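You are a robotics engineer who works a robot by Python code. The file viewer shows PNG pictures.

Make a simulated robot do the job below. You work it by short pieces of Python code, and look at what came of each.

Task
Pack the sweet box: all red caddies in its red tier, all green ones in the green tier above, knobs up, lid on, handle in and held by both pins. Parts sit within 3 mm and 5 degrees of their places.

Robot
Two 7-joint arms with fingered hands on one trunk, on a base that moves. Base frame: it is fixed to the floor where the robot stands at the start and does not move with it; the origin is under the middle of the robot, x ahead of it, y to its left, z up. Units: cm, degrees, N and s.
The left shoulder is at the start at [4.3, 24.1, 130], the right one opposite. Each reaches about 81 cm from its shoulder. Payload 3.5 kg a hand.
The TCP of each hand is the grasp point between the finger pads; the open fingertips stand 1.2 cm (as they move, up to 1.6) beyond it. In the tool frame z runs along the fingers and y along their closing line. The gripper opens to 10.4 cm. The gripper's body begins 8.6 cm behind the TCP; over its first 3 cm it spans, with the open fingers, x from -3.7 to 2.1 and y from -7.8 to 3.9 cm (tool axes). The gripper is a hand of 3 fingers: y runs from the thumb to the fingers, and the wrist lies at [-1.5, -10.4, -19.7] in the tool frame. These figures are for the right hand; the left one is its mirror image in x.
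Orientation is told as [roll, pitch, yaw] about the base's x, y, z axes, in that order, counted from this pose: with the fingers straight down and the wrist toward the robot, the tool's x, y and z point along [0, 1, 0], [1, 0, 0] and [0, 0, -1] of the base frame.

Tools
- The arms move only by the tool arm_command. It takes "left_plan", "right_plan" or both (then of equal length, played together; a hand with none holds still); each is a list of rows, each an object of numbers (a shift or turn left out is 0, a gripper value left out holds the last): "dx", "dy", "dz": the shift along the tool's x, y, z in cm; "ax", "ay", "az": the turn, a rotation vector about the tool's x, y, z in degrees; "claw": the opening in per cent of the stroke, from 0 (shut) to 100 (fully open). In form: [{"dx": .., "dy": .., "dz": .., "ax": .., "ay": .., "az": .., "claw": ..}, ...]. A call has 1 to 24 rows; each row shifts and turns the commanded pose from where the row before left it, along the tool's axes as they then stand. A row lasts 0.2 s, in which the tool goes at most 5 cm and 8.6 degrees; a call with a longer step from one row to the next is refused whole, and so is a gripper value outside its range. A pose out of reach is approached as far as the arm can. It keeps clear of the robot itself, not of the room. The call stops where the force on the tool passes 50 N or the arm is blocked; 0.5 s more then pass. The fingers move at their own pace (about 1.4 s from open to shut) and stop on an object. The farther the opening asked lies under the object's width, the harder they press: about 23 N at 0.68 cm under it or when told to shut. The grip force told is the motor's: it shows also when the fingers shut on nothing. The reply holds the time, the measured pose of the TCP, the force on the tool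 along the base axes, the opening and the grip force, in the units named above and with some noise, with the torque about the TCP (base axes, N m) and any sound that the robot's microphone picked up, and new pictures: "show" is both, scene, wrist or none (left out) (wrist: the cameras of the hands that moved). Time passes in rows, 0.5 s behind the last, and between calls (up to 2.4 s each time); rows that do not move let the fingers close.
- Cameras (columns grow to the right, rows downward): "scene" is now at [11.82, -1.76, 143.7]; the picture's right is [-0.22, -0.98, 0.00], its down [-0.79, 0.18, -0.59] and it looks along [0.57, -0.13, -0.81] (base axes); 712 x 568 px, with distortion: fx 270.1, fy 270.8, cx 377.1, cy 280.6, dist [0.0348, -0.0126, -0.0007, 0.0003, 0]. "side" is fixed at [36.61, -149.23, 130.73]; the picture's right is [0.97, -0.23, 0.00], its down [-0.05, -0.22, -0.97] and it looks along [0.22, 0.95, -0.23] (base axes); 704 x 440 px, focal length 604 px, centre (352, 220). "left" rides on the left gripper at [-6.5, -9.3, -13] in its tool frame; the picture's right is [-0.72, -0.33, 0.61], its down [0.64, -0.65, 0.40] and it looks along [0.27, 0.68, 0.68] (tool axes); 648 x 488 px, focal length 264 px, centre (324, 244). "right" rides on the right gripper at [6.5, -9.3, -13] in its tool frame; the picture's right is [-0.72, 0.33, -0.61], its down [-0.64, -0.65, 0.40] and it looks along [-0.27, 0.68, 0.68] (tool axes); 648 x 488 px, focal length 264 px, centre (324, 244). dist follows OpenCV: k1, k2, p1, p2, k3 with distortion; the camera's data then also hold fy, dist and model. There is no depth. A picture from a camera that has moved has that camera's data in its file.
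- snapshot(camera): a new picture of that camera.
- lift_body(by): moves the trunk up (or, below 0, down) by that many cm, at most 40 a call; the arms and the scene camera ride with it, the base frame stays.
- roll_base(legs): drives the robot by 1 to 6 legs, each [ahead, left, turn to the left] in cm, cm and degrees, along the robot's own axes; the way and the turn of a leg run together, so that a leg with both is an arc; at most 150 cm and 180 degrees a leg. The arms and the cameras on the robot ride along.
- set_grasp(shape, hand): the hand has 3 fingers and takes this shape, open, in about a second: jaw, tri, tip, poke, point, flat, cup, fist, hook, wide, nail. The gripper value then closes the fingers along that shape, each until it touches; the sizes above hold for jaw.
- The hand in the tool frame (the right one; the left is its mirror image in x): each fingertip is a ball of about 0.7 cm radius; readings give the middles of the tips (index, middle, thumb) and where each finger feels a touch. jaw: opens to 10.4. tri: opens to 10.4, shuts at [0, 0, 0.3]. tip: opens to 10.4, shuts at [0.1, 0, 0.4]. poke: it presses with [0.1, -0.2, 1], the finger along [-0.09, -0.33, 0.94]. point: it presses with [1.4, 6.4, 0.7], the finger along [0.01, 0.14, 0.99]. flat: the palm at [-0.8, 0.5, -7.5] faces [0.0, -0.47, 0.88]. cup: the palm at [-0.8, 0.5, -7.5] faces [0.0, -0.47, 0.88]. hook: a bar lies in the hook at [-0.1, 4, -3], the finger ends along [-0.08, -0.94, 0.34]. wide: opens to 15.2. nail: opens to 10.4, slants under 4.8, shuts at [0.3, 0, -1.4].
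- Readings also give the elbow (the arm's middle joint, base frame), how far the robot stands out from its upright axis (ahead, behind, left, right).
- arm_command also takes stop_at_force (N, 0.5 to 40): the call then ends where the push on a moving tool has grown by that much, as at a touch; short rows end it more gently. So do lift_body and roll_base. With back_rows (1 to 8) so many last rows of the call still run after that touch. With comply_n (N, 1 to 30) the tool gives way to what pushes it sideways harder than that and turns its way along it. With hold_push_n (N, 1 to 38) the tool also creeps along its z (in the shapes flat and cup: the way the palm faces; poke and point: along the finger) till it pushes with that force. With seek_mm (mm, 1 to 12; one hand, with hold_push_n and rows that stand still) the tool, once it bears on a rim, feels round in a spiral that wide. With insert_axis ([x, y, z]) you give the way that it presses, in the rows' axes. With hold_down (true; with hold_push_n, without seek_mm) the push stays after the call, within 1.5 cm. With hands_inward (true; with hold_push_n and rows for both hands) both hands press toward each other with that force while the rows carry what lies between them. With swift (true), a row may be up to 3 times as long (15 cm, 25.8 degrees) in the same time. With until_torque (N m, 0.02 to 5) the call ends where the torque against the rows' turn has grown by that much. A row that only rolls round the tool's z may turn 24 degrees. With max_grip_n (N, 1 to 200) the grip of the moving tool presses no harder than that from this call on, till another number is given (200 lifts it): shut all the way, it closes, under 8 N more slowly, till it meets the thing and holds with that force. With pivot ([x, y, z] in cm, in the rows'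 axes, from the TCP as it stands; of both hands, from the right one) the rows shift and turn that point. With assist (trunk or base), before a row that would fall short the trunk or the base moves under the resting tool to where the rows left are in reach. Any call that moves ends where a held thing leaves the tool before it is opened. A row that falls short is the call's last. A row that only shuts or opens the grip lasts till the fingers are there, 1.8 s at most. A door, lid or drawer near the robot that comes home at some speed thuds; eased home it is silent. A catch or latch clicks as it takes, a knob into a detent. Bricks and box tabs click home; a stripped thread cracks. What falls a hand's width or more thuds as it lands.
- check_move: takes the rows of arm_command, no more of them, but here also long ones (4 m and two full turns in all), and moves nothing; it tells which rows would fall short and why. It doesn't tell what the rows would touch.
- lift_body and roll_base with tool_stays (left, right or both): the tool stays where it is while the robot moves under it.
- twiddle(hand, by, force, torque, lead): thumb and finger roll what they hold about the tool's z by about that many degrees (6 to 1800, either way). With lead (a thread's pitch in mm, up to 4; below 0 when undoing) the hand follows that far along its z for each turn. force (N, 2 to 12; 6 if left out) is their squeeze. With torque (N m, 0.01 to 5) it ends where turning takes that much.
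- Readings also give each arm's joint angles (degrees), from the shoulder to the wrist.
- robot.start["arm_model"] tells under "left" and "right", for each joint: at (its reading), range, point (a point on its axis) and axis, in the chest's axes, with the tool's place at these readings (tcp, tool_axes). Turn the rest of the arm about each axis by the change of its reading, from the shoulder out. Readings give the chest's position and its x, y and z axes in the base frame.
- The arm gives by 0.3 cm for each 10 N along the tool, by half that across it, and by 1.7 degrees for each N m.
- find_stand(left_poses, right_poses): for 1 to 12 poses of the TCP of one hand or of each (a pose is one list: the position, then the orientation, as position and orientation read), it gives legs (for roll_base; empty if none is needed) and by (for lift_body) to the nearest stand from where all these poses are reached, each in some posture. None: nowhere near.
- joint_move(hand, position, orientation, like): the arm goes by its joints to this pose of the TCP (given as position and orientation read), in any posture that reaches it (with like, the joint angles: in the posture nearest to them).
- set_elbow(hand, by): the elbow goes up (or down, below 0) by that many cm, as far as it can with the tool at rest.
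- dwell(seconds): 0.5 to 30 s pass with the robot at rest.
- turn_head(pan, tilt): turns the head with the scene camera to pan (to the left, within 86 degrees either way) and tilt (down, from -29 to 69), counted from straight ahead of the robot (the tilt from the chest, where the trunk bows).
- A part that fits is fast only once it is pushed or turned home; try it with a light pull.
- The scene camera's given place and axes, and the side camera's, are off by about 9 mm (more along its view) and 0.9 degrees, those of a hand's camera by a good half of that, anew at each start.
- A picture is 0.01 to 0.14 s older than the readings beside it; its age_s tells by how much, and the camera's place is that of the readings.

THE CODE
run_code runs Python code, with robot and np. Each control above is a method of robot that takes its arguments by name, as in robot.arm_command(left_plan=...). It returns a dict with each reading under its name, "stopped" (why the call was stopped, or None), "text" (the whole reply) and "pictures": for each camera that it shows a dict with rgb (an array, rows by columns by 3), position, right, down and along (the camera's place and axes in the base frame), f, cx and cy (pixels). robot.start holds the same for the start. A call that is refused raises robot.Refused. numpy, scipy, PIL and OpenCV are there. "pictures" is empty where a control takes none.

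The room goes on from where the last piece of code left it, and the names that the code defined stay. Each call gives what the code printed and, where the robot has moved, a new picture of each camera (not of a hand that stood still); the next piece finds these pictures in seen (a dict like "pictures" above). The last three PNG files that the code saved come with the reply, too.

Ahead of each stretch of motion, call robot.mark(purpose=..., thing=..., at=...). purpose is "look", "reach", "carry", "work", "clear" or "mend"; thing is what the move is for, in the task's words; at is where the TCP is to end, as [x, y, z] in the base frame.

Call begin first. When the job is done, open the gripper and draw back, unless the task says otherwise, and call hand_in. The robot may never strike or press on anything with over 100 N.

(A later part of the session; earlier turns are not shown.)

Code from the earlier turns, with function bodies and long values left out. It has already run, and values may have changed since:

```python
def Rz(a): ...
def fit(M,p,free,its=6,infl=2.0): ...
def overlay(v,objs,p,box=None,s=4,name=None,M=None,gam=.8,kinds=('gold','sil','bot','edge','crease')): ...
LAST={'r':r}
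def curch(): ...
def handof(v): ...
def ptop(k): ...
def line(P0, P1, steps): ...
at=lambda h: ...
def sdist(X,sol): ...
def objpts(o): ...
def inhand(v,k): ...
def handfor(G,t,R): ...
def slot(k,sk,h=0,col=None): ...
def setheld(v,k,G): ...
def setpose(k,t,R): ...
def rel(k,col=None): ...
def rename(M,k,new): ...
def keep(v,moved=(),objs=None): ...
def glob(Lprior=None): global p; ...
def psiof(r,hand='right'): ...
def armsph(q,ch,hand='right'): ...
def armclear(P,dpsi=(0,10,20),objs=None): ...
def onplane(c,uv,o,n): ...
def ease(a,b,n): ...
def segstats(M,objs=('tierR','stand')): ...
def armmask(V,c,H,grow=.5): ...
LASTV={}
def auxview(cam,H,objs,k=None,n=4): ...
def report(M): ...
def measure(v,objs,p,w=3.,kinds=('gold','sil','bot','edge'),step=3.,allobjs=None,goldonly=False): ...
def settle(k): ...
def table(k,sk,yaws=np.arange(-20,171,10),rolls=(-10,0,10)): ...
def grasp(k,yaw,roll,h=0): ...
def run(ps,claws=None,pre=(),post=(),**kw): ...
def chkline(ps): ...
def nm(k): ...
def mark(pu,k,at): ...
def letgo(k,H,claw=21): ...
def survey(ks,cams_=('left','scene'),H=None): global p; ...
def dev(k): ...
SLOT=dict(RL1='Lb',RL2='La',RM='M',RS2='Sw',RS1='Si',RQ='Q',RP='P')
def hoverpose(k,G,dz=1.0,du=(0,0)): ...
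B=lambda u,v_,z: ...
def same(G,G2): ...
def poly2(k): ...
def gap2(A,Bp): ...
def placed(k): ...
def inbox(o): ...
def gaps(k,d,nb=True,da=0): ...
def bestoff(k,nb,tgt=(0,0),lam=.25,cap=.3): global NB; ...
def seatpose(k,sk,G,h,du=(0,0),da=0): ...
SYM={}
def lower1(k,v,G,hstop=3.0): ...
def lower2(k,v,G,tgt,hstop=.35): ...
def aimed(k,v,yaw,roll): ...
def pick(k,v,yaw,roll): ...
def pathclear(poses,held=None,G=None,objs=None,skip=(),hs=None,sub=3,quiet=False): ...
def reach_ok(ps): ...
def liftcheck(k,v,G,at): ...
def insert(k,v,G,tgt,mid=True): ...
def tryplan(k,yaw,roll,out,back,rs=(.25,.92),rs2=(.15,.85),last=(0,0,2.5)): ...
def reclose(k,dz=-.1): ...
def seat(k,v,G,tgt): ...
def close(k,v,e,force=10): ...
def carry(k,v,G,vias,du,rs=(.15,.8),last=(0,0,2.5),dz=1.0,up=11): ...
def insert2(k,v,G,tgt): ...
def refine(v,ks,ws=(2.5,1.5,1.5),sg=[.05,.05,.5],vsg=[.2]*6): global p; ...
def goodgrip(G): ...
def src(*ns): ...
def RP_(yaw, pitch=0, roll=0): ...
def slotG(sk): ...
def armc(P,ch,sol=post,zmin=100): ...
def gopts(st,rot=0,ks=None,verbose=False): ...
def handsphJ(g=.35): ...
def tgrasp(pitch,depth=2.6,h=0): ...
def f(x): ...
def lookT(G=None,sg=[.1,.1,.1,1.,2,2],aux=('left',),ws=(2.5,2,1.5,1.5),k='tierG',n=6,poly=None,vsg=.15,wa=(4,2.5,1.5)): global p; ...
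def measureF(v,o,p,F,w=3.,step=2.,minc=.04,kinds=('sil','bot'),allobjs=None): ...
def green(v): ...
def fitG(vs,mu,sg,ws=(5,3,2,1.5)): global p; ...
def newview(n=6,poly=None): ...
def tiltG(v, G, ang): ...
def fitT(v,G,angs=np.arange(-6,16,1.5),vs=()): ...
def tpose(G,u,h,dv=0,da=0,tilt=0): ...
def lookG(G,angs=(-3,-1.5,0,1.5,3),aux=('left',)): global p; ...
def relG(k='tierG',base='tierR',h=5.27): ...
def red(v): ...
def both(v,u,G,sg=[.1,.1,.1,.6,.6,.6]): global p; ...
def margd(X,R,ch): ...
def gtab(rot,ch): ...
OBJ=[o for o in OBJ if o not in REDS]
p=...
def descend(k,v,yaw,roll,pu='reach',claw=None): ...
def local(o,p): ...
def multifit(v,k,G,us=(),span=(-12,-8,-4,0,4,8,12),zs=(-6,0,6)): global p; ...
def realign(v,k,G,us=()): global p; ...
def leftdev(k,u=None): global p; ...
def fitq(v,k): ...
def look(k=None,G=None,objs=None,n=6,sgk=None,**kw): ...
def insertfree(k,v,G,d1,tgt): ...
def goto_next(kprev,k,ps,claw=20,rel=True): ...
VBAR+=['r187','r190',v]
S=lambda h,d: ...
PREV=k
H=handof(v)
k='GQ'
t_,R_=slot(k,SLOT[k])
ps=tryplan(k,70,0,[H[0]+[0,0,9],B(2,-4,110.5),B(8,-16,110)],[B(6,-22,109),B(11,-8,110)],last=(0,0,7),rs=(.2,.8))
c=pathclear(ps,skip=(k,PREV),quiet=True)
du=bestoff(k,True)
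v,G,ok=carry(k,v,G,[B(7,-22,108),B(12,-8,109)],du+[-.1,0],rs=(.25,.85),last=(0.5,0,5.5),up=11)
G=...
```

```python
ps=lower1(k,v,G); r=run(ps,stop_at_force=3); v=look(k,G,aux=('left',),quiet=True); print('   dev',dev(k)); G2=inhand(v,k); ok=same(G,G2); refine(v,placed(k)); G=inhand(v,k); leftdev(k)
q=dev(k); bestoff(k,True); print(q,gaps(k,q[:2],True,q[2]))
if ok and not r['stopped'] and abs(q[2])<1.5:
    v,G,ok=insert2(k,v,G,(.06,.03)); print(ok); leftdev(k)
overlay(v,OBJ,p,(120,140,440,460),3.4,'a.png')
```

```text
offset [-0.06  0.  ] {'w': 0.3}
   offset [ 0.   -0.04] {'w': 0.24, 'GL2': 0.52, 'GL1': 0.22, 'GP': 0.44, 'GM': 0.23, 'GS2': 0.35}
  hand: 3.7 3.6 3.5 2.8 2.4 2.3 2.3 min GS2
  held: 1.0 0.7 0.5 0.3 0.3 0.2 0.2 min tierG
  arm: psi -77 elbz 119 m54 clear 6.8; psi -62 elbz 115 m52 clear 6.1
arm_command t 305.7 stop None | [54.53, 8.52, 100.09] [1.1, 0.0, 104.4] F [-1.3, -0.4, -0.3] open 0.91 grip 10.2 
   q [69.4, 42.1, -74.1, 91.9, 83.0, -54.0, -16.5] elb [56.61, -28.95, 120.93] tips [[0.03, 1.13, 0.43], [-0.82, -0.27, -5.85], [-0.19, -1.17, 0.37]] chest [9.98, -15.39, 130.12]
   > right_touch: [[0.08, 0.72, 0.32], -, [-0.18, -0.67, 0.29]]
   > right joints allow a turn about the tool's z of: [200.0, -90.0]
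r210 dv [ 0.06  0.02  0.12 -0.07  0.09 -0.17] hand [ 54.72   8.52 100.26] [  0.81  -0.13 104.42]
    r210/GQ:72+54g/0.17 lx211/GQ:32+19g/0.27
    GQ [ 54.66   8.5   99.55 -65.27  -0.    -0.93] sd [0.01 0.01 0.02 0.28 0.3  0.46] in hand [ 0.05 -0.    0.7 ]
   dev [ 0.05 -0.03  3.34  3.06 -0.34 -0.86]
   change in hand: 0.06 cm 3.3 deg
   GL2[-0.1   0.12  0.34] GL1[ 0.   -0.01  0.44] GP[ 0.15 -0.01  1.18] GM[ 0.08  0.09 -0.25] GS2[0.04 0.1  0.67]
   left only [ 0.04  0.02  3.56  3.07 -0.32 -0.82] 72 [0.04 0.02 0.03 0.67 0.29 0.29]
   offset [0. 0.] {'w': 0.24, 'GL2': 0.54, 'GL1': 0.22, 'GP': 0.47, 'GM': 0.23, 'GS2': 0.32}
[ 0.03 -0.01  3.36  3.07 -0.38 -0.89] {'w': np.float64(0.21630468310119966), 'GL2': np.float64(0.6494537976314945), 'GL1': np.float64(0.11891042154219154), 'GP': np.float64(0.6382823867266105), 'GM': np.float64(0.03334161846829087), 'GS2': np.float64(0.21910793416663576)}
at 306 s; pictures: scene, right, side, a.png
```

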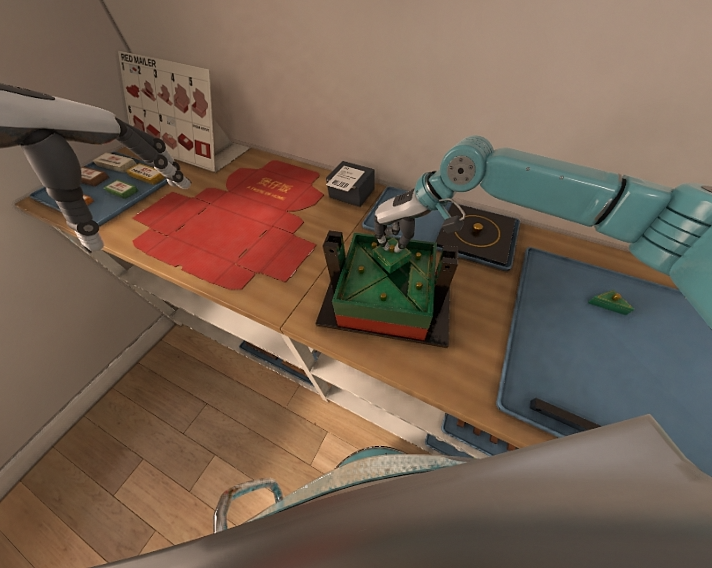

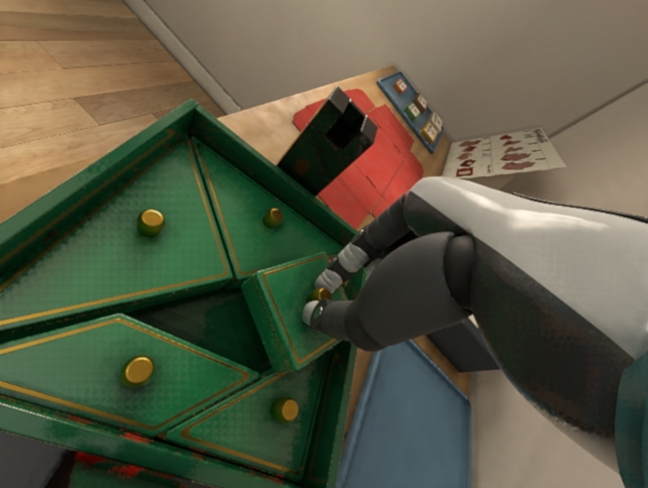

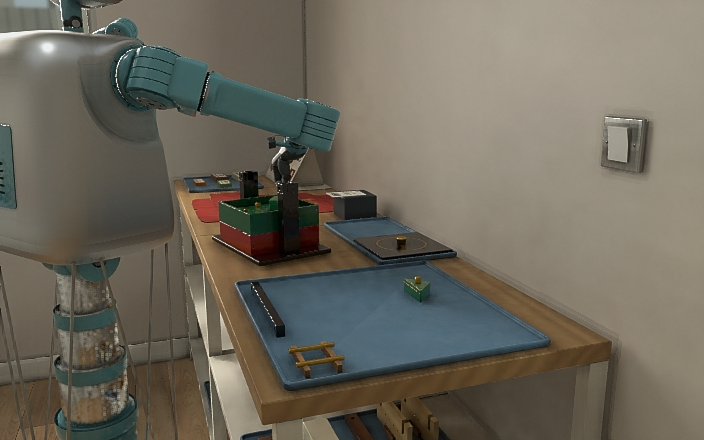

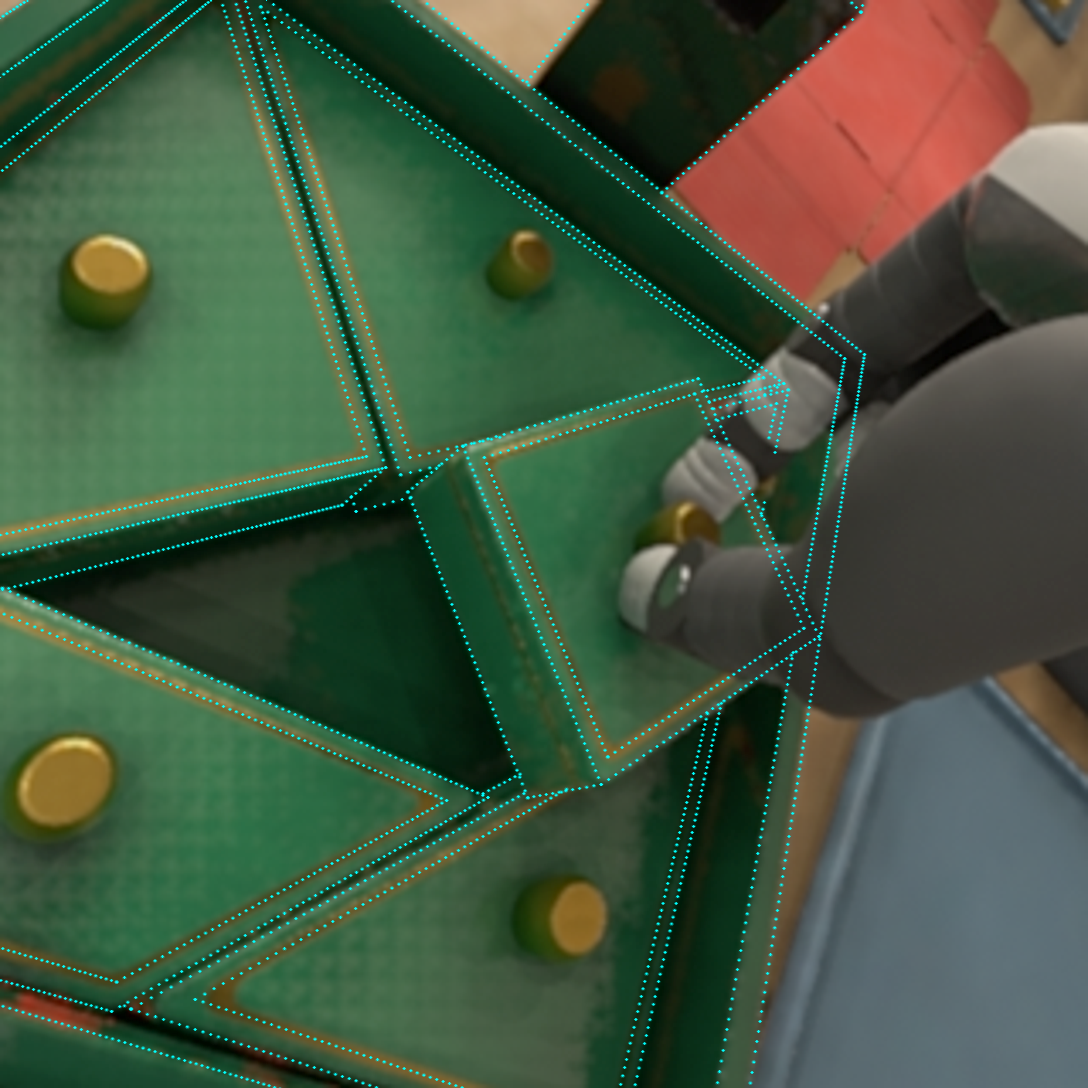

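```python
def square_up(k,v,G,h=2.85):
    H=handof(v); d2=bestoff(k,True); S=lambda h,d:seatpose(k,SLOT[k],G,h,d)
    r=run([H]+line(H,S(h,d2),[.3,.8,1]),stop_at_force=3); v=look(k,G,aux=('left',),quiet=True); G2=inhand(v,k); ok=same(G,G2); leftdev(k)
    q=dev(k); print(q,gaps(k,q[:2],True,q[2])); return v,G2,ok and abs(q[2])<1.3 and not r['stopped']
v,G,ok=square_up(k,v,G)
if ok:
    v,G,ok=insert2(k,v,G,(.06,.03)); print(ok); leftdev(k)
overlay(v,OBJ,p,(120,140,440,460),3.4,'a.png')
```

```text
offset [0. 0.] {'w': 0.24, 'GL2': 0.54, 'GL1': 0.22, 'GP': 0.47, 'GM': 0.23, 'GS2': 0.32}
arm_command t 306.8 stop None | [54.6, 8.53, 100.05] [2.2, -0.5, 100.8] F [-0.1, -0.3, -0.5] open 0.77 grip 9.6 
   q [68.7, 42.5, -74.0, 92.6, 81.4, -52.9, -12.1] elb [56.73, -29.57, 120.57] tips [[0.03, 1.13, 0.43], [-0.82, -0.27, -5.85], [0.03, -1.23, 0.35]] chest [9.98, -15.38, 130.12]
   > right_touch: [[0.07, 0.7, 0.44], -, [-0.11, -0.63, 0.32]]
   > right joints allow a turn about the tool's z of: [190.0, -90.0]
r212 dv [-0.03  0.11  0.03  0.01  0.05 -0.27] hand [ 54.67   8.61 100.08] [  2.1   -0.67 101.02]
    r212/GQ:71+49g/0.12 lx213/GQ:32+17g/0.27
    GQ [ 54.59   8.66  99.36 -68.77  -0.08   0.45] sd [0.01 0.01 0.02 0.29 0.33 0.51] in hand [0.05 0.05 0.73]
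   change in hand: 0.06 cm 0.3 deg
   left only [ 0.04  0.19 -0.09  2.87  0.13  0.5 ] 72 [0.04 0.02 0.03 0.67 0.28 0.29]
[ 0.04  0.14 -0.16  2.87  0.09  0.45] {'w': np.float64(0.19796382501063192), 'GL2': np.float64(0.583516243891277), 'GL1': np.float64(0.13907027889652637), 'GP': np.float64(0.5889129986108226), 'GM': np.float64(0.3110662619208613), 'GS2': np.float64(0.1845934489179255)}
   offset [0.02 0.02] {'w': 0.22, 'GL2': 0.56, 'GL1': 0.22, 'GP': 0.5, 'GM': 0.23, 'GS2': 0.29}
  arm: psi -78 elbz 119 m52 clear 7.1; psi -63 elbz 115 m52 clear 6.4
arm_command t 308.7 stop None | [54.6, 8.4, 97.39] [1.7, -0.3, 101.3] F [0.5, 0.2, -1.3] open 0.77 grip 9.6 
   q [66.2, 41.8, -74.8, 91.1, 79.7, -50.6, -13.7] elb [56.42, -29.45, 119.28] tips [[0.03, 1.13, 0.43], [-0.82, -0.27, -5.85], [0.03, -1.23, 0.35]] chest [9.98, -15.39, 130.12]
   > right_touch: [[0.12, 0.66, 0.36], -, [0.04, -0.56, 0.3]]
   > right joints allow a turn about the tool's z of: [190.0, -80.0]
r214 dv [-0.    0.08  0.03 -0.11  0.06 -0.23] hand [54.62  8.45 97.5 ] [  1.44  -0.29 101.38]
    r214/GQ:74+52g/0.12 lx215/GQ:13+18g/0.13
    GQ [ 54.52   8.48  96.76 -70.11  -0.1   -0.06] sd [0.01 0.01 0.02 0.29 0.33 0.51] in hand [0.08 0.05 0.75]
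   dev [-0.09  0.   -1.5   0.26 -0.12 -0.02]
   change in hand: 0.03 cm 1.7 deg
arm_command t 310.3 stop stopped in row 5 (right hand): the force on the tool changed by as much as was asked; the commanded pose now lies on the row's line, as far along as the tool got | [54.69, 8.62, 97.11] [1.7, -0.5, 102.4] F [0.2, -0.6, 0.1] open 0.77 grip 10.0 
   q [66.0, 41.3, -74.4, 89.6, 81.2, -50.5, -16.5] elb [56.09, -28.98, 119.44] tips [[0.03, 1.13, 0.43], [-0.82, -0.27, -5.85], [0.03, -1.23, 0.35]] chest [9.97, -15.39, 130.12]
   > right_touch: [[0.12, 0.76, 0.4], -, [0.04, -0.67, 0.44]]
   > right joints allow a turn about the tool's z of: [190.0, -80.0]
   > stopped in row 5 (right hand): the force on the tool changed by as much as was asked; the commanded pose now lies on the row's line, as far along as the tool got
r216 dv [ 0.04 -0.04 -0.06 -0.12  0.07 -0.23] hand [54.83  8.59 97.27] [  1.48  -0.53 102.47]
    r216/GQ:72+52g/0.15 lx217/GQ:11+18g/0.12
    GQ [ 54.73   8.63  96.52 -69.41   0.13  -0.2 ] sd [0.01 0.01 0.02 0.27 0.3  0.41] in hand [0.07 0.05 0.75]
   dev [ 0.16  0.07 -0.8   0.03  0.05 -0.23]
True
   left only [ 0.16  0.09 -0.37  0.03  0.1  -0.29] 42 [0.04 0.02 0.03 0.74 0.29 0.29]
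at 310 s; pictures: scene, right, side, a.png
```

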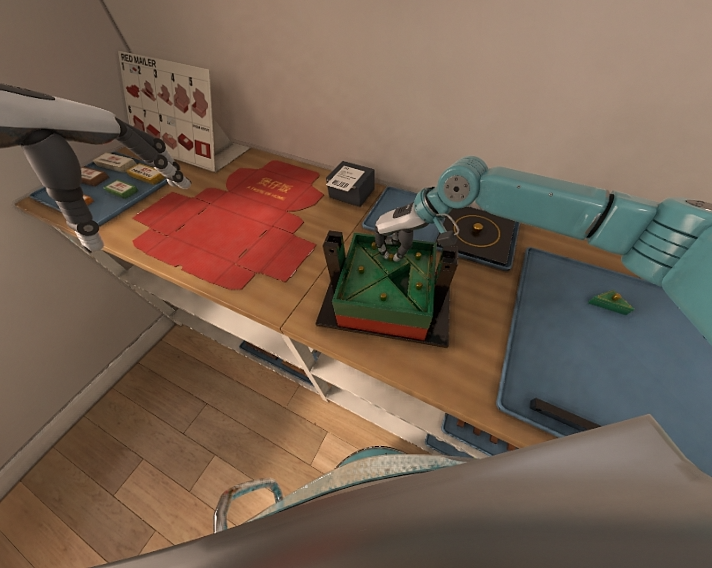

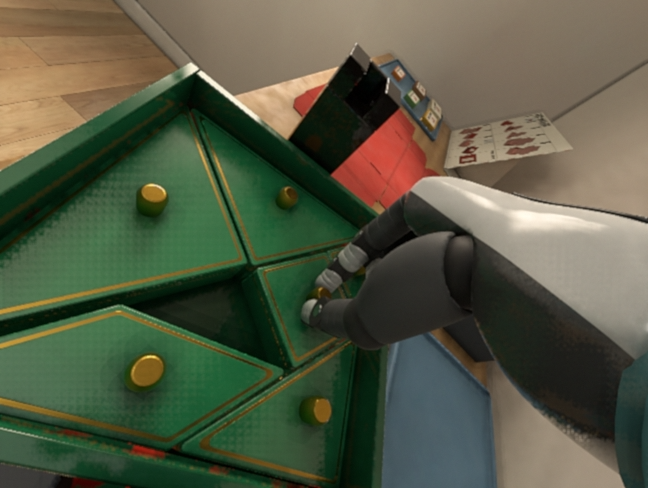

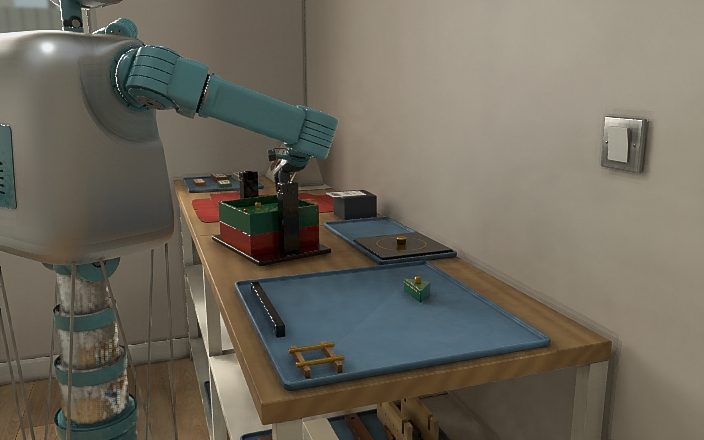

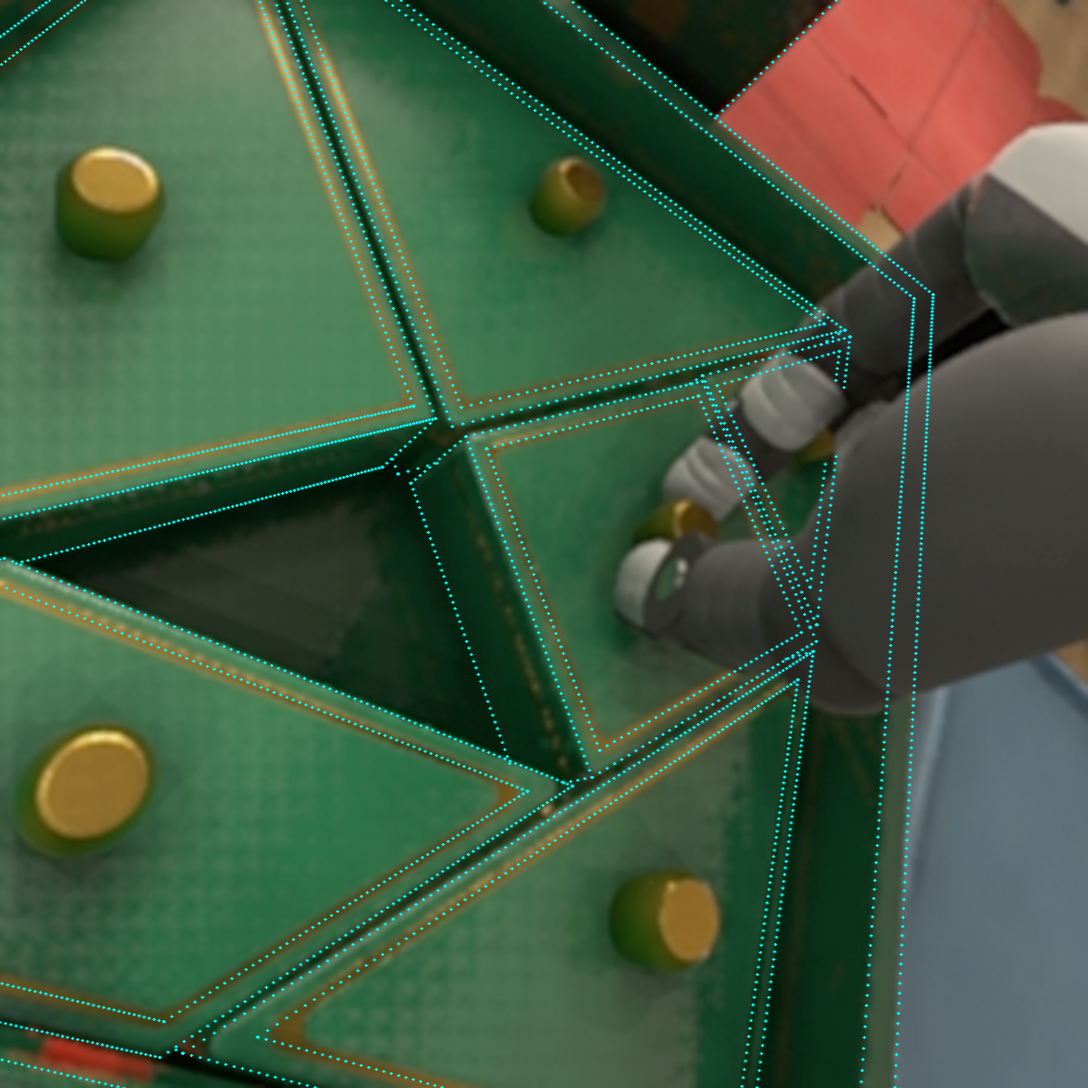

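```python
settle(k); PREV=k; H=handof(v); k='GS1'
ps=tryplan(k,-15,0,[H[0]+[0,0,8],B(11,-6,106),B(14,-26,104)],[B(12,-24,108),B(10,-6,109)],last=(0,0,7),rs=(.1,.95))
print([int(margd(*P_,curch())) for P_ in ps]); c=pathclear(ps,skip=(k,PREV),quiet=True)
if c[4:].min()>2 and len(ps)<=25:
    v=goto_next(PREV,k,ps); v,G=pick(k,v,-15,0)
    if G is not None: goodgrip(G); overlay(v,OBJ,p,(0,60,520,488),2,'a.png')
```

```text
22
  hand: 1.0 1.1 2.1 3.5 3.9 5.3 5.5 5.3 5.3 6.5 8.4 9.1 9.7 11.2 12.9 14.9 17.1 19.7 20.8 22.6 23.8 min tierG
  place [51.58  4.17 97.22] [ 0.    0.   90.33] [1.8  3.16]
23
  hand: 24.1 24.0 23.2 21.7 20.0 17.2 14.8 12.7 11.4 11.4 10.6 9.4 7.6 5.9 5.8 5.5 4.5 2.6 3.3 3.6 3.3 3.3 min stand
  held: 32.3 32.1 31.3 29.1 25.6 22.1 19.0 16.2 14.5 13.3 11.0 8.6 6.1 4.5 4.2 3.5 1.9 1.9 4.1 4.1 2.3 1.7 min GM
  all: every row is in reach
[54, 53, 52, 51, 51, 50, 48, 45, 42, 40, 38, 36, 35, 33, 32, 32, 32, 34, 37, 40, 41, 41]
   opened 2.06 [None, None, [0.49, -2.43, 1.14]]
arm_command t 316.5 stop None | [76.2, -38.71, 93.18] [0.2, 0.4, -14.7] F [0.0, -0.2, 0.8] open 2.44 grip 0.1 
   q [45.3, 94.1, -79.1, 99.2, 38.7, -46.4, 97.3] elb [49.51, -52.53, 130.1] tips [[-0.03, 2.25, 0.38], [-0.93, -0.39, -4.71], [0.0, -2.22, 0.3]] chest [9.97, -15.39, 130.17]
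   > right joints allow a turn about the tool's z of: [120.0, -30.0]
r218 dv [-0.05 -0.03 -0.04 -0.1   0.    0.02] hand [ 76.22 -38.74  93.26] [  0.15   0.32 -14.82]
    r218/GS1:50+29g/0.11
    GS1 [ 76.11 -38.64   6.21] sd [0.01 0.01 0.31] in hand [ 0.06 -0.11  3.41]
    lx219/GL2:53+51g/0.09 lx219/GL1:33+34g/0.12 lx219/GQ:24+23g/0.07 lx219/GP:42+31g/0.12 lx219/GM:32+5g/0.11 lx219/GS2:7+5g/0.05 sx220/GL2:30+10g/0.18 sx220/GL1:32+8g/0.19 sx220/GQ:18+0g/0.36 sx220/GP:23+22g/0.19 sx220/GM:19+4g/0.25 sx220/GS2:6+0g/0.18
    GL2 [-0.09  0.1   0.3  -0.   -0.    0.  ] sd [0.01 0.02 0.18]
    GL1 [ 0.   -0.02  0.3  -0.   -0.    0.  ] sd [0.02 0.02 0.24]
    GQ [ 0.17  0.07 -0.71 -0.   -0.    0.  ] sd [0.03 0.02 0.64]
    GP [ 0.11  0.01  0.94 -0.   -0.    0.  ] sd [0.03 0.02 0.26]
    GM [ 0.08  0.09 -0.13 -0.   -0.    0.  ] sd [0.04 0.04 0.74]
    GS2 [ 0.02  0.09  0.32 -0.   -0.    0.  ] sd [0.08 0.05 1.04]
   hover error [ 0.03  0.   -0.12] samples 79
arm_command t 318.5 stop None | [76.1, -38.71, 90.65] [-0.2, -0.1, -15.2] F [0.4, -1.1, 0.1] open 2.44 grip 0.1 
   q [43.4, 90.7, -80.6, 96.4, 34.4, -45.5, 102.0] elb [50.38, -52.05, 128.45] tips [[-0.03, 2.25, 0.38], [-0.93, -0.39, -4.71], [0.0, -2.22, 0.3]] chest [9.97, -15.39, 130.17]
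   > right joints allow a turn about the tool's z of: [120.0, -30.0]
r221 dv [-0.04  0.02 -0.04 -0.02 -0.01  0.02] hand [ 76.05 -38.64  90.71] [ -0.23  -0.08 -15.12]
    r221/GS1:44+23g/0.05
    GS1 [ 76.11 -38.64   6.26] sd [0.02 0.02 0.37] in hand [0.02 0.06 0.86]
   pinch error (tool axes) [-0.06  0.16  0.13]
arm_command t 319.7 stop None | [76.19, -38.8, 90.5] [-0.2, -0.1, -15.2] F [-0.2, -0.7, 0.6] open 0.58 grip 10.4 
   q [43.3, 90.7, -80.7, 96.0, 34.4, -45.1, 101.9] elb [50.38, -52.05, 128.45] tips [[0.07, 0.91, 0.37], [-0.89, -0.32, -4.87], [0.05, -1.44, 0.28]] chest [9.93, -15.39, 130.17]
   > right_touch: [[0.25, 0.59, 0.6], -, [0.13, -0.91, 0.34]]
   > right joints allow a turn about the tool's z of: [120.0, -30.0]
    [ 76.11 -38.65  89.84   6.34  -0.12   0.01] in hand [ 0.23 -0.19  0.75]
   grip ok True [ 0.23 -0.19  0.4 ]
at 320 s; pictures: scene, right, side, a.png
```

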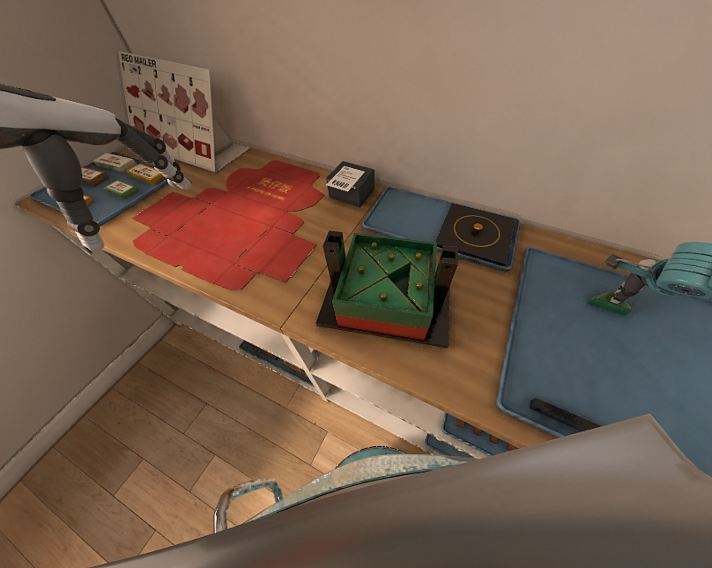

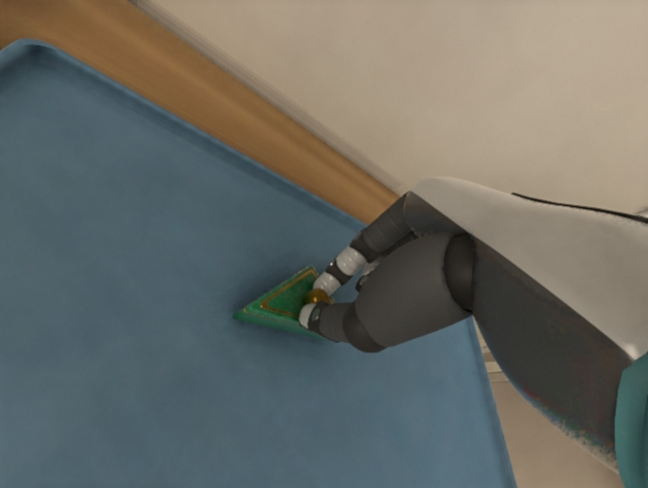

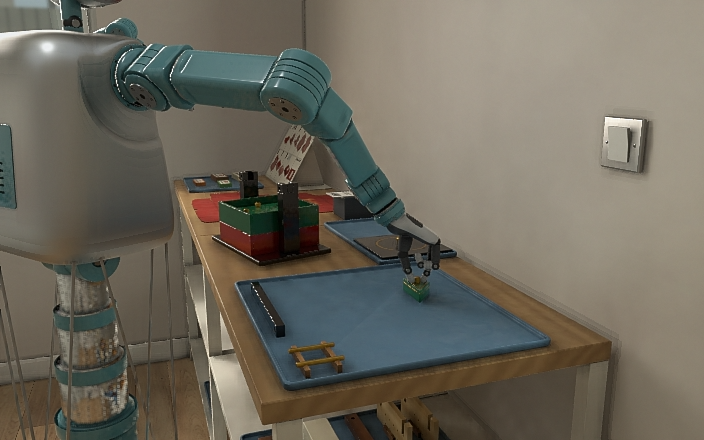

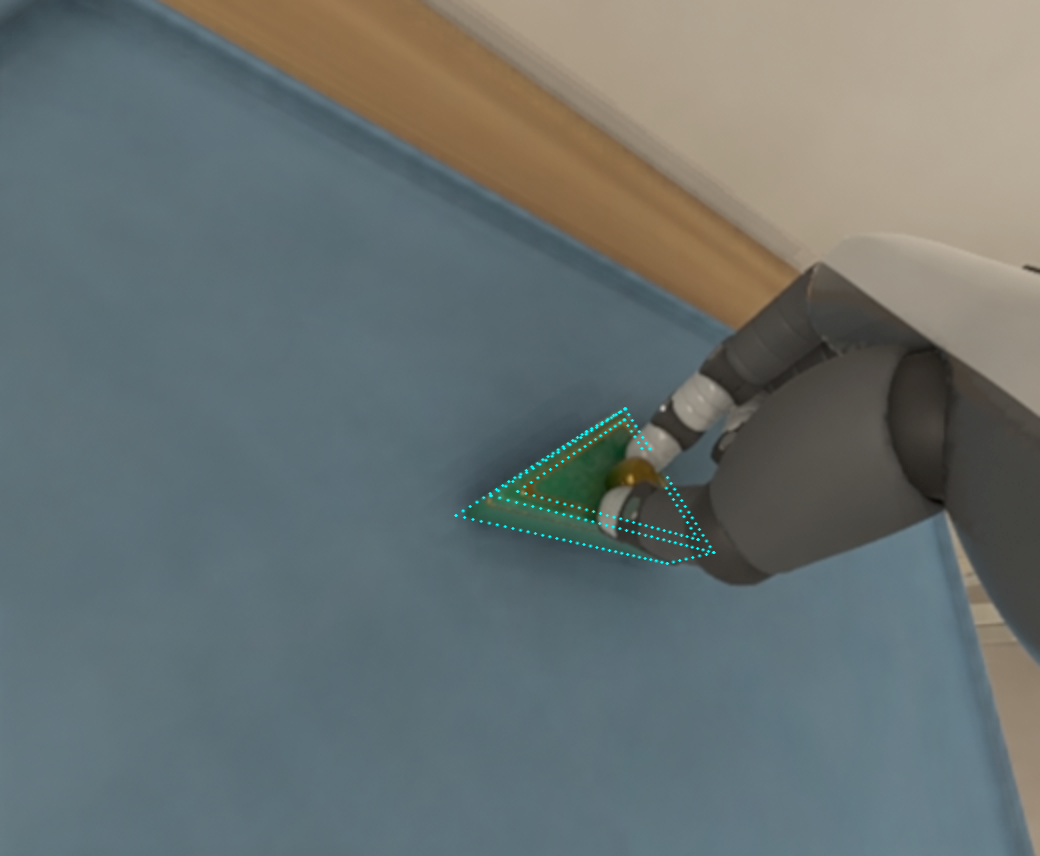

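```python
v,G,ok=liftcheck(k,v,G,seatpose(k,SLOT[k],G,0)[0]); print(LAST['r']['right_grip_force'])
if ok and abs(G[0][0]-.08)<.24:
    du=bestoff(k,True)
    v,G,ok=carry(k,v,G,[B(13,-24,107),B(11,-5,109)],du,rs=(.05,.8),last=(0,0.5,7.5),dz=-.5,up=7); print(ok)
    if ok: G=realign(v,k,G,[LASTV['left']]); refine(v,placed(k)); G=inhand(v,k); print(dev(k)); leftdev(k)
overlay(v,OBJ,p,(60,120,500,488),2.6,'a.png')
```

```text
arm_command t 321.4 stop None | [76.04, -39.06, 95.31] [-0.2, -0.1, -15.2] F [0.5, -0.9, -0.2] open 0.58 grip 4.9 
   q [47.6, 97.2, -78.0, 102.6, 41.1, -49.3, 94.9] elb [48.71, -53.56, 130.81] tips [[0.14, 1.05, 0.43], [-0.77, -0.27, -5.61], [0.05, -1.44, 0.28]] chest [9.97, -15.45, 129.74]
   > right_touch: [[0.21, 0.51, 0.3], -, [0.11, -0.8, 0.37]]
   > right joints allow a turn about the tool's z of: [130.0, -30.0]
Traceback (most recent call last):
  File "code134", line 5, in look
    v=_look(k,G,objs,n,sgk,**kw)
  File "code40", line 21, in look
    M,SD=align(v,oth if G is not None else objs,ws=ws,allobjs=objs); H=handof(v); print(v,'dv',p['v_'+v],'hand',H[0],R2ori(H[1]))
         ~~~~~^^^^^^^^^^^^^^^^^^^^^^^^^^^^^^^^^^^^^^^^^^^^^^^^^^^^^
  File "code30", line 42, in align
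    p,SD=fit(M,p,{'v_'+v:(np.zeros(6),sg),**extra})
         ~~~^^^^^^^^^^^^^^^^^^^^^^^^^^^^^^^^^^^^^^^
  File "code21", line 118, in fit
    idx=[(k,i) for k in keys for i in range(len(p[k])) if sg[k][i]>0]; off=np.cumsum([0]+[len(m['I']) for m in M]); S=np.concatenate([m['sig'] for m in M])
                                                                                                                      ~~~~~~~~~~~~~~^^^^^^^^^^^^^^^^^^^^^^^
ValueError: need at least one array to concatenate
at 321 s; pictures: scene, right, side
```

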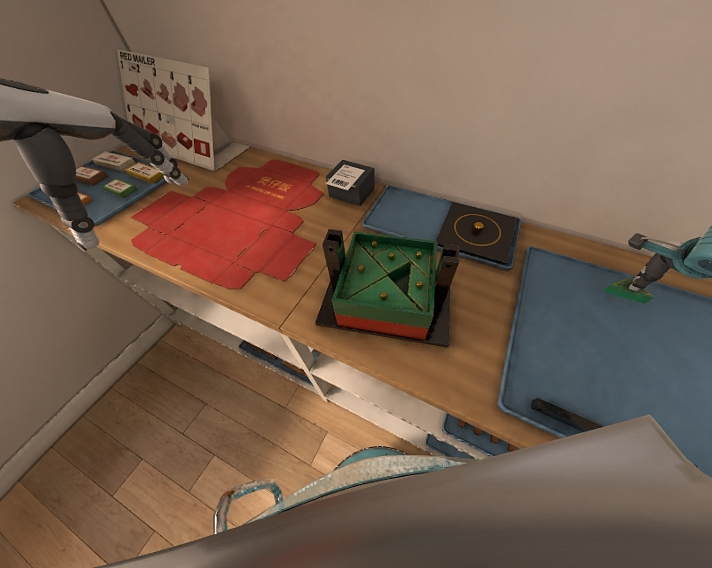

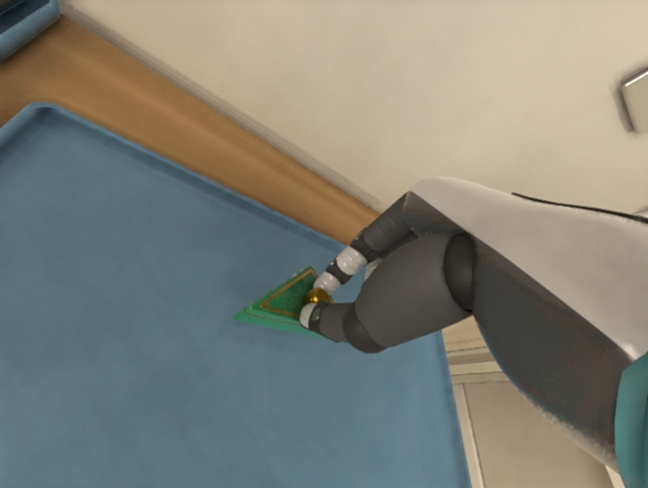

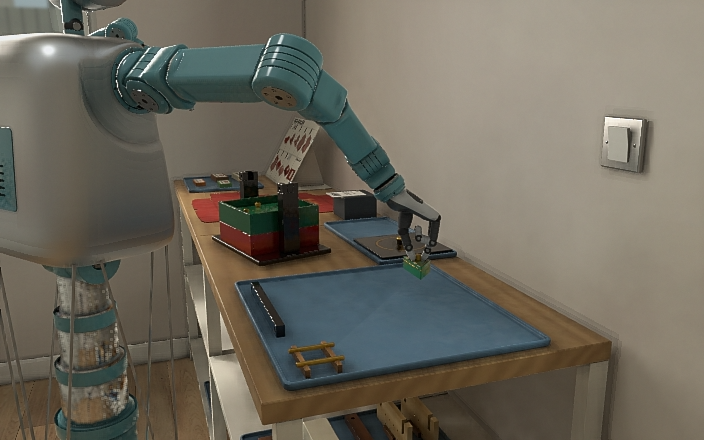

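```python
def align(v,objs,ws=(9,6,4,2.5,1.5),sg=[.25]*6,extra={},allobjs=None):
    global p
    M=[];SD={}
    for w in ws:
        M=measure(v,objs,p,w,('gold','sil','bot','edge') if w<3 else ('gold','sil'),allobjs=allobjs,goldonly=w>2)
        if M: p,SD=fit(M,p,{'v_'+v:(np.zeros(6),sg),**extra})
    return M,SD
v=look(k,G,sgk=[.06,.06,.08,3,3,3],quiet=True); G2=inhand(v,k); ok=same(G,G2); G=G2
if ok and abs(G[0][0]-.08)<.24:
    du=bestoff(k,True)
    v,G,ok=carry(k,v,G,[B(13,-24,107),B(11,-5,109)],du,rs=(.05,.8),last=(0,0.5,7.5),dz=-.5,up=7); print(ok)
    if ok: G=realign(v,k,G,[LASTV['left']]); refine(v,placed(k)); G=inhand(v,k); print(dev(k)); leftdev(k)
overlay(v,OBJ,p,(60,120,500,488),2.6,'a.png')
```

```text
r224 dv [0. 0. 0. 0. 0. 0.] hand [ 76.09 -38.92  95.38] [ -0.18  -0.13 -15.14]
    r224/GS1:51+25g/0.10
    GS1 [ 75.99 -38.67  94.65   6.94  -1.55   0.81] sd [0.03 0.03 0.07 0.34 0.7  0.49] in hand [ 0.22 -0.16  0.73]
   change in hand: 0.04 cm 1.7 deg
   offset [0.   0.14] {'GL2': 0.28, 'GL1': 0.28, 'GQ': 0.28, 'GP': 0.26, 'GM': 0.69}
22
  hand: 24.2 23.8 22.7 21.7 18.8 16.3 14.2 12.4 11.3 10.8 9.4 7.3 6.5 6.5 6.1 4.4 3.3 3.9 3.5 3.0 2.4 min GP
  held: 32.2 31.8 30.1 26.9 23.3 20.0 17.1 14.4 13.9 11.3 8.4 6.0 5.3 4.8 3.8 2.5 3.5 4.8 2.6 1.5 1.6 min GM
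arm_command t 326.0 stop None | [51.64, 4.38, 101.29] [1.5, -0.7, 89.2] F [-0.3, -0.2, -0.9] open 0.69 grip 4.5 
   q [61.0, 50.3, -66.0, 113.3, 63.2, -58.7, 14.3] elb [56.17, -33.95, 119.0] tips [[0.14, 1.05, 0.43], [-0.77, -0.18, -5.65], [-0.04, -1.34, 0.27]] chest [9.99, -15.43, 129.69]
   > right_touch: [[0.24, 0.59, 0.44], -, [0.2, -0.83, 0.34]]
   > right joints allow a turn about the tool's z of: [150.0, -180.0]
r225 dv [ 0.16  0.06  0.06 -0.08 -0.31  0.04] hand [ 51.81   4.43 101.36] [ 1.59 -0.56 89.23]
    r225/GS1:62+25g/0.15 lx226/GS1:28+15g/0.11
    GS1 [ 51.44   4.3  100.6  111.07  -0.86   2.01] sd [0.01 0.02 0.02 0.27 0.43 0.47] in hand [ 0.35 -0.14  0.77]
   dev [ 0.03  0.24 -0.32  4.1  -0.06  2.19]
   change in hand: 0.14 cm 2.2 deg
True
    r225/GL2:144+166g/0.24 r225/GL1:84+59g/0.14 r225/GQ:17+9g/0.37 r225/GP:111+111g/0.39 r225/GM:47+41g/0.31 r225/GS2:14+3g/0.62 r225/stand:236+0g/0.78 r225/tierG:547+0g/0.44
    r225/GS1:62+25g/0.16 lx226/GS1:28+15g/0.06
   dv [ 0.11  0.08  0.05 -0.01 -0.19  0.03] dev [ 0.01  0.24 -0.24  4.1   0.01  2.24]
   GL2[-0.08  0.15  0.23] GL1[ 0.04 -0.    0.13] GQ[ 0.17  0.05 -0.75] GP[0.16 0.   1.08] GM[ 0.05  0.09 -0.18] GS2[0.04 0.04 0.2 ]
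[ 0.02  0.24 -0.31  4.12 -0.03  2.41]
   left only [ 0.01  0.25 -0.95  4.12 -0.04  2.4 ] 64 [0.04 0.04 0.03 0.62 0.29 0.29]
at 326 s; pictures: scene, right, side, a.png
```

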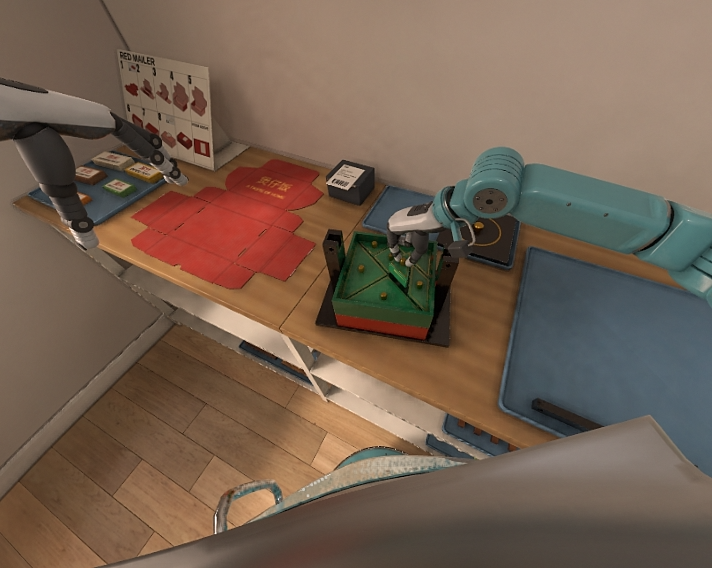

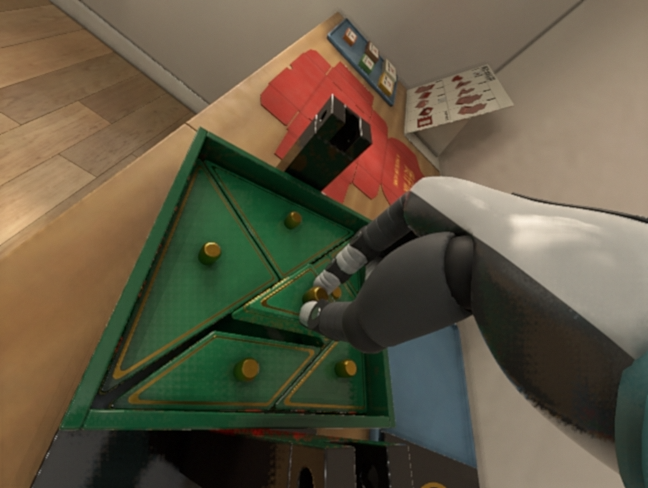

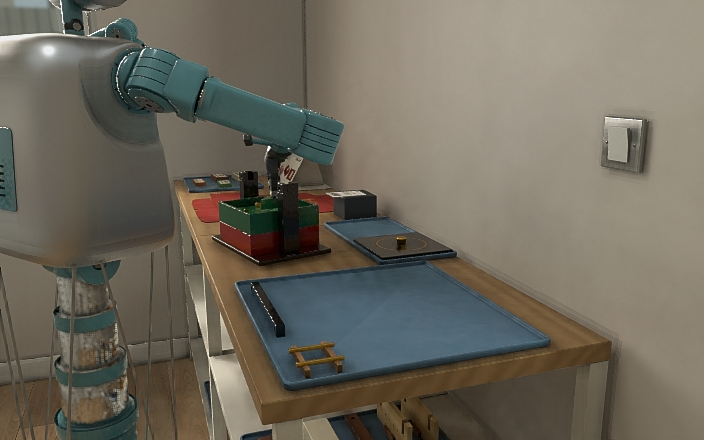

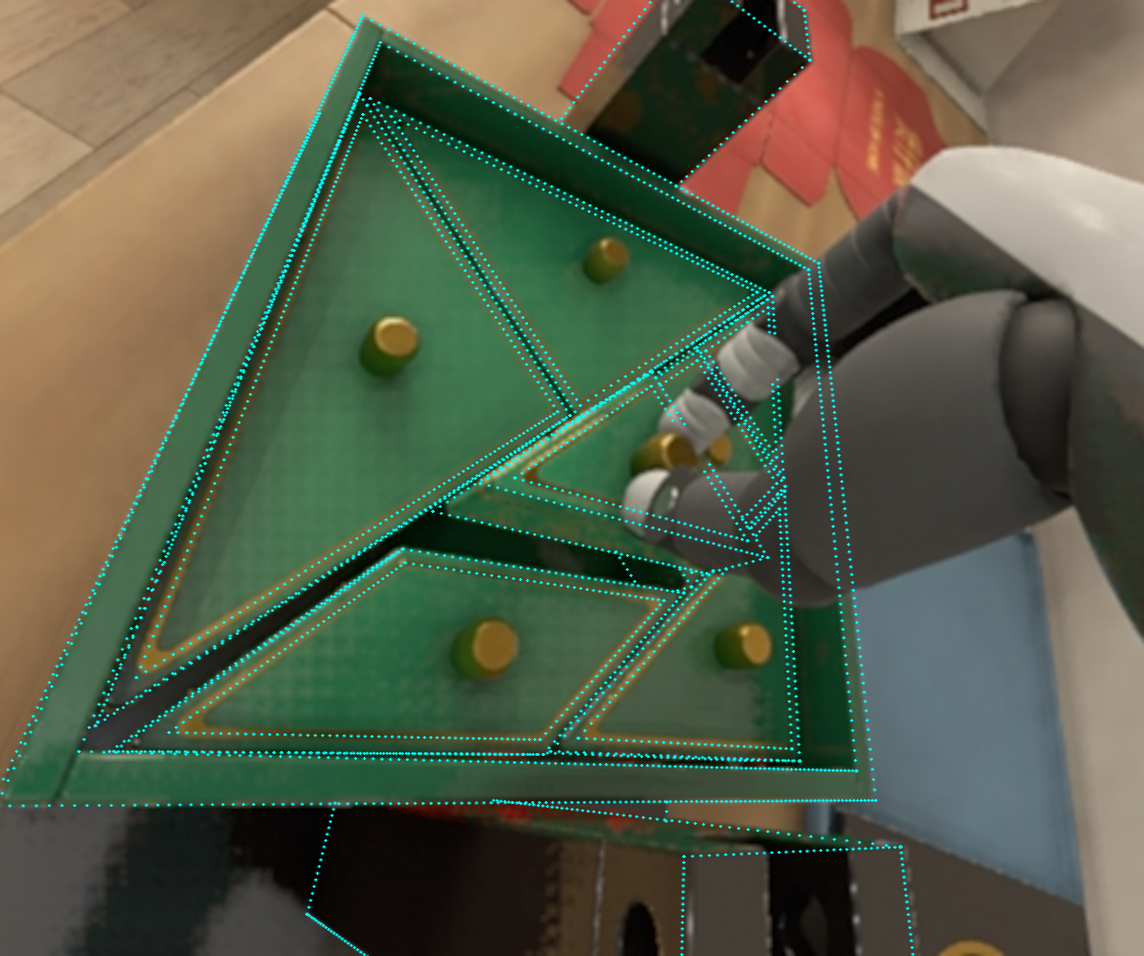

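```python
H=handof(v); d2=bestoff(k,True); S=lambda h,d:seatpose(k,SLOT[k],G,h,d)
r=run([H]+line(H,S(3.2,d2),[.3,.8,1])+[S(2.9,d2)],stop_at_force=3); v=look(k,G,aux=('left',),quiet=True); G2=inhand(v,k); ok=same(G,G2); G=G2; leftdev(k)
q=dev(k); print(q,gaps(k,q[:2],True,q[2]))
if ok and abs(q[2])<1.8 and not r['stopped']:
    v,G,ok=insert2(k,v,G,(0,.06)); print(ok); leftdev(k)
overlay(v,OBJ,p,(120,140,440,460),3.4,'a.png')
```

```text
offset [-0.02  0.16] {'GL2': 0.28, 'GL1': 0.27, 'GQ': 0.27, 'GP': 0.27, 'GM': 0.7}
arm_command t 327.3 stop None | [51.64, 4.28, 100.02] [-0.7, -1.4, 89.7] F [0.0, 0.4, 0.5] open 0.69 grip 4.8 
   q [59.2, 50.4, -66.8, 114.0, 58.9, -57.1, 14.7] elb [55.93, -34.35, 118.75] tips [[0.14, 1.05, 0.43], [-0.77, -0.18, -5.65], [-0.04, -1.34, 0.27]] chest [10.0, -15.42, 129.69]
   > right_touch: [[0.16, 0.52, 0.45], -, [0.18, -0.71, 0.27]]
   > right joints allow a turn about the tool's z of: [150.0, -180.0]
r227 dv [ 0.17 -0.04  0.13 -0.21 -0.35  0.06] hand [ 51.81   4.42 100.09] [-0.45 -1.23 89.7 ]
    r227/GS1:62+25g/0.14 lx228/GS1:30+15g/0.10
    GS1 [ 51.46   4.3   99.29 111.52  -0.2    0.19] sd [0.01 0.02 0.02 0.26 0.4  0.44] in hand [ 0.36 -0.13  0.79]
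   change in hand: 0.03 cm 0.1 deg
   left only [ 0.06  0.24 -0.37  2.8  -0.12  0.25] 67 [0.04 0.04 0.03 0.64 0.3  0.29]
[ 0.05  0.24  0.13  2.8  -0.11  0.25] {'w': np.float64(4.868793639646907), 'GL2': np.float64(0.2782946774186527), 'GL1': np.float64(0.19582866950609473), 'GQ': np.float64(0.16057050907666925), 'GP': np.float64(0.35630264397819733), 'GM': np.float64(0.7103794380736073), 'GS2': np.float64(6.4665599165313115)}
   offset [-0.02  0.16] {'GL2': 0.28, 'GL1': 0.27, 'GQ': 0.27, 'GP': 0.27, 'GM': 0.7}
  arm: psi -75 elbz 117 m32 clear 7.2; psi -60 elbz 112 m32 clear 5.8
arm_command t 329.1 stop None | [51.72, 4.0, 97.54] [-0.7, -1.4, 89.7] F [0.2, -0.4, -0.4] open 0.69 grip 4.6 
   q [56.4, 50.2, -67.8, 112.5, 56.5, -54.1, 13.9] elb [55.83, -34.77, 117.24] tips [[0.14, 1.05, 0.43], [-0.77, -0.18, -5.65], [-0.04, -1.34, 0.27]] chest [10.0, -15.43, 129.69]
   > right_touch: [[0.16, 0.57, 0.35], -, [0.28, -0.82, 0.32]]
   > right joints allow a turn about the tool's z of: [150.0, -180.0]
r229 dv [ 0.21  0.04  0.05 -0.18 -0.41  0.1 ] hand [51.85  4.14 97.65] [-0.44 -1.11 89.73]
    r229/GS1:31+25g/0.13 lx230/GS1:11+14g/0.13
    GS1 [ 51.5    4.04  96.85 111.75  -0.47  -0.19] sd [0.01 0.02 0.03 0.33 0.65 0.48] in hand [ 0.36 -0.12  0.8 ]
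   dev [-0.01 -0.03  0.36  0.35 -0.51 -0.01]
   change in hand: 0.01 cm 0.5 deg
arm_command t 330.8 stop stopped in row 6 (right hand): the force on the tool changed by as much as was asked; the commanded pose now lies on the row's line, as far along as the tool got | [51.69, 4.18, 97.19] [-0.4, -1.8, 89.3] F [-0.8, -0.5, 0.7] open 0.82 grip 4.6 
   q [55.7, 50.1, -67.7, 112.2, 55.8, -53.4, 14.5] elb [55.55, -34.54, 117.15] tips [[0.05, 1.0, 0.41], [-0.77, -0.32, -5.55], [0.09, -1.41, 0.35]] chest [9.99, -15.43, 129.69]
   > right_touch: [[0.23, 0.63, 0.34], -, [0.17, -0.83, 0.39]]
   > right joints allow a turn about the tool's z of: [150.0, -180.0]
   > stopped in row 6 (right hand): the force on the tool changed by as much as was asked; the commanded pose now lies on the row's line, as far along as the tool got
r231 dv [ 0.13 -0.03  0.07 -0.24 -0.37  0.08] hand [51.81  4.25 97.3 ] [-0.22 -1.47 89.2 ]
    r231/GS1:31+25g/0.20 lx232/GS1:9+15g/0.12
    GS1 [ 51.45   4.14  96.53 111.24   0.11   0.  ] sd [0.01 0.02 0.03 0.32 0.48 0.39] in hand [ 0.36 -0.13  0.76]
   dev [-0.02  0.08 -0.15  0.04  0.1  -0.04]
True
   left only [ 0.01  0.09 -0.14  0.04  0.12 -0.03] 38 [0.04 0.04 0.03 0.66 0.3  0.3 ]
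at 331 s; pictures: scene, right, side, a.png
```

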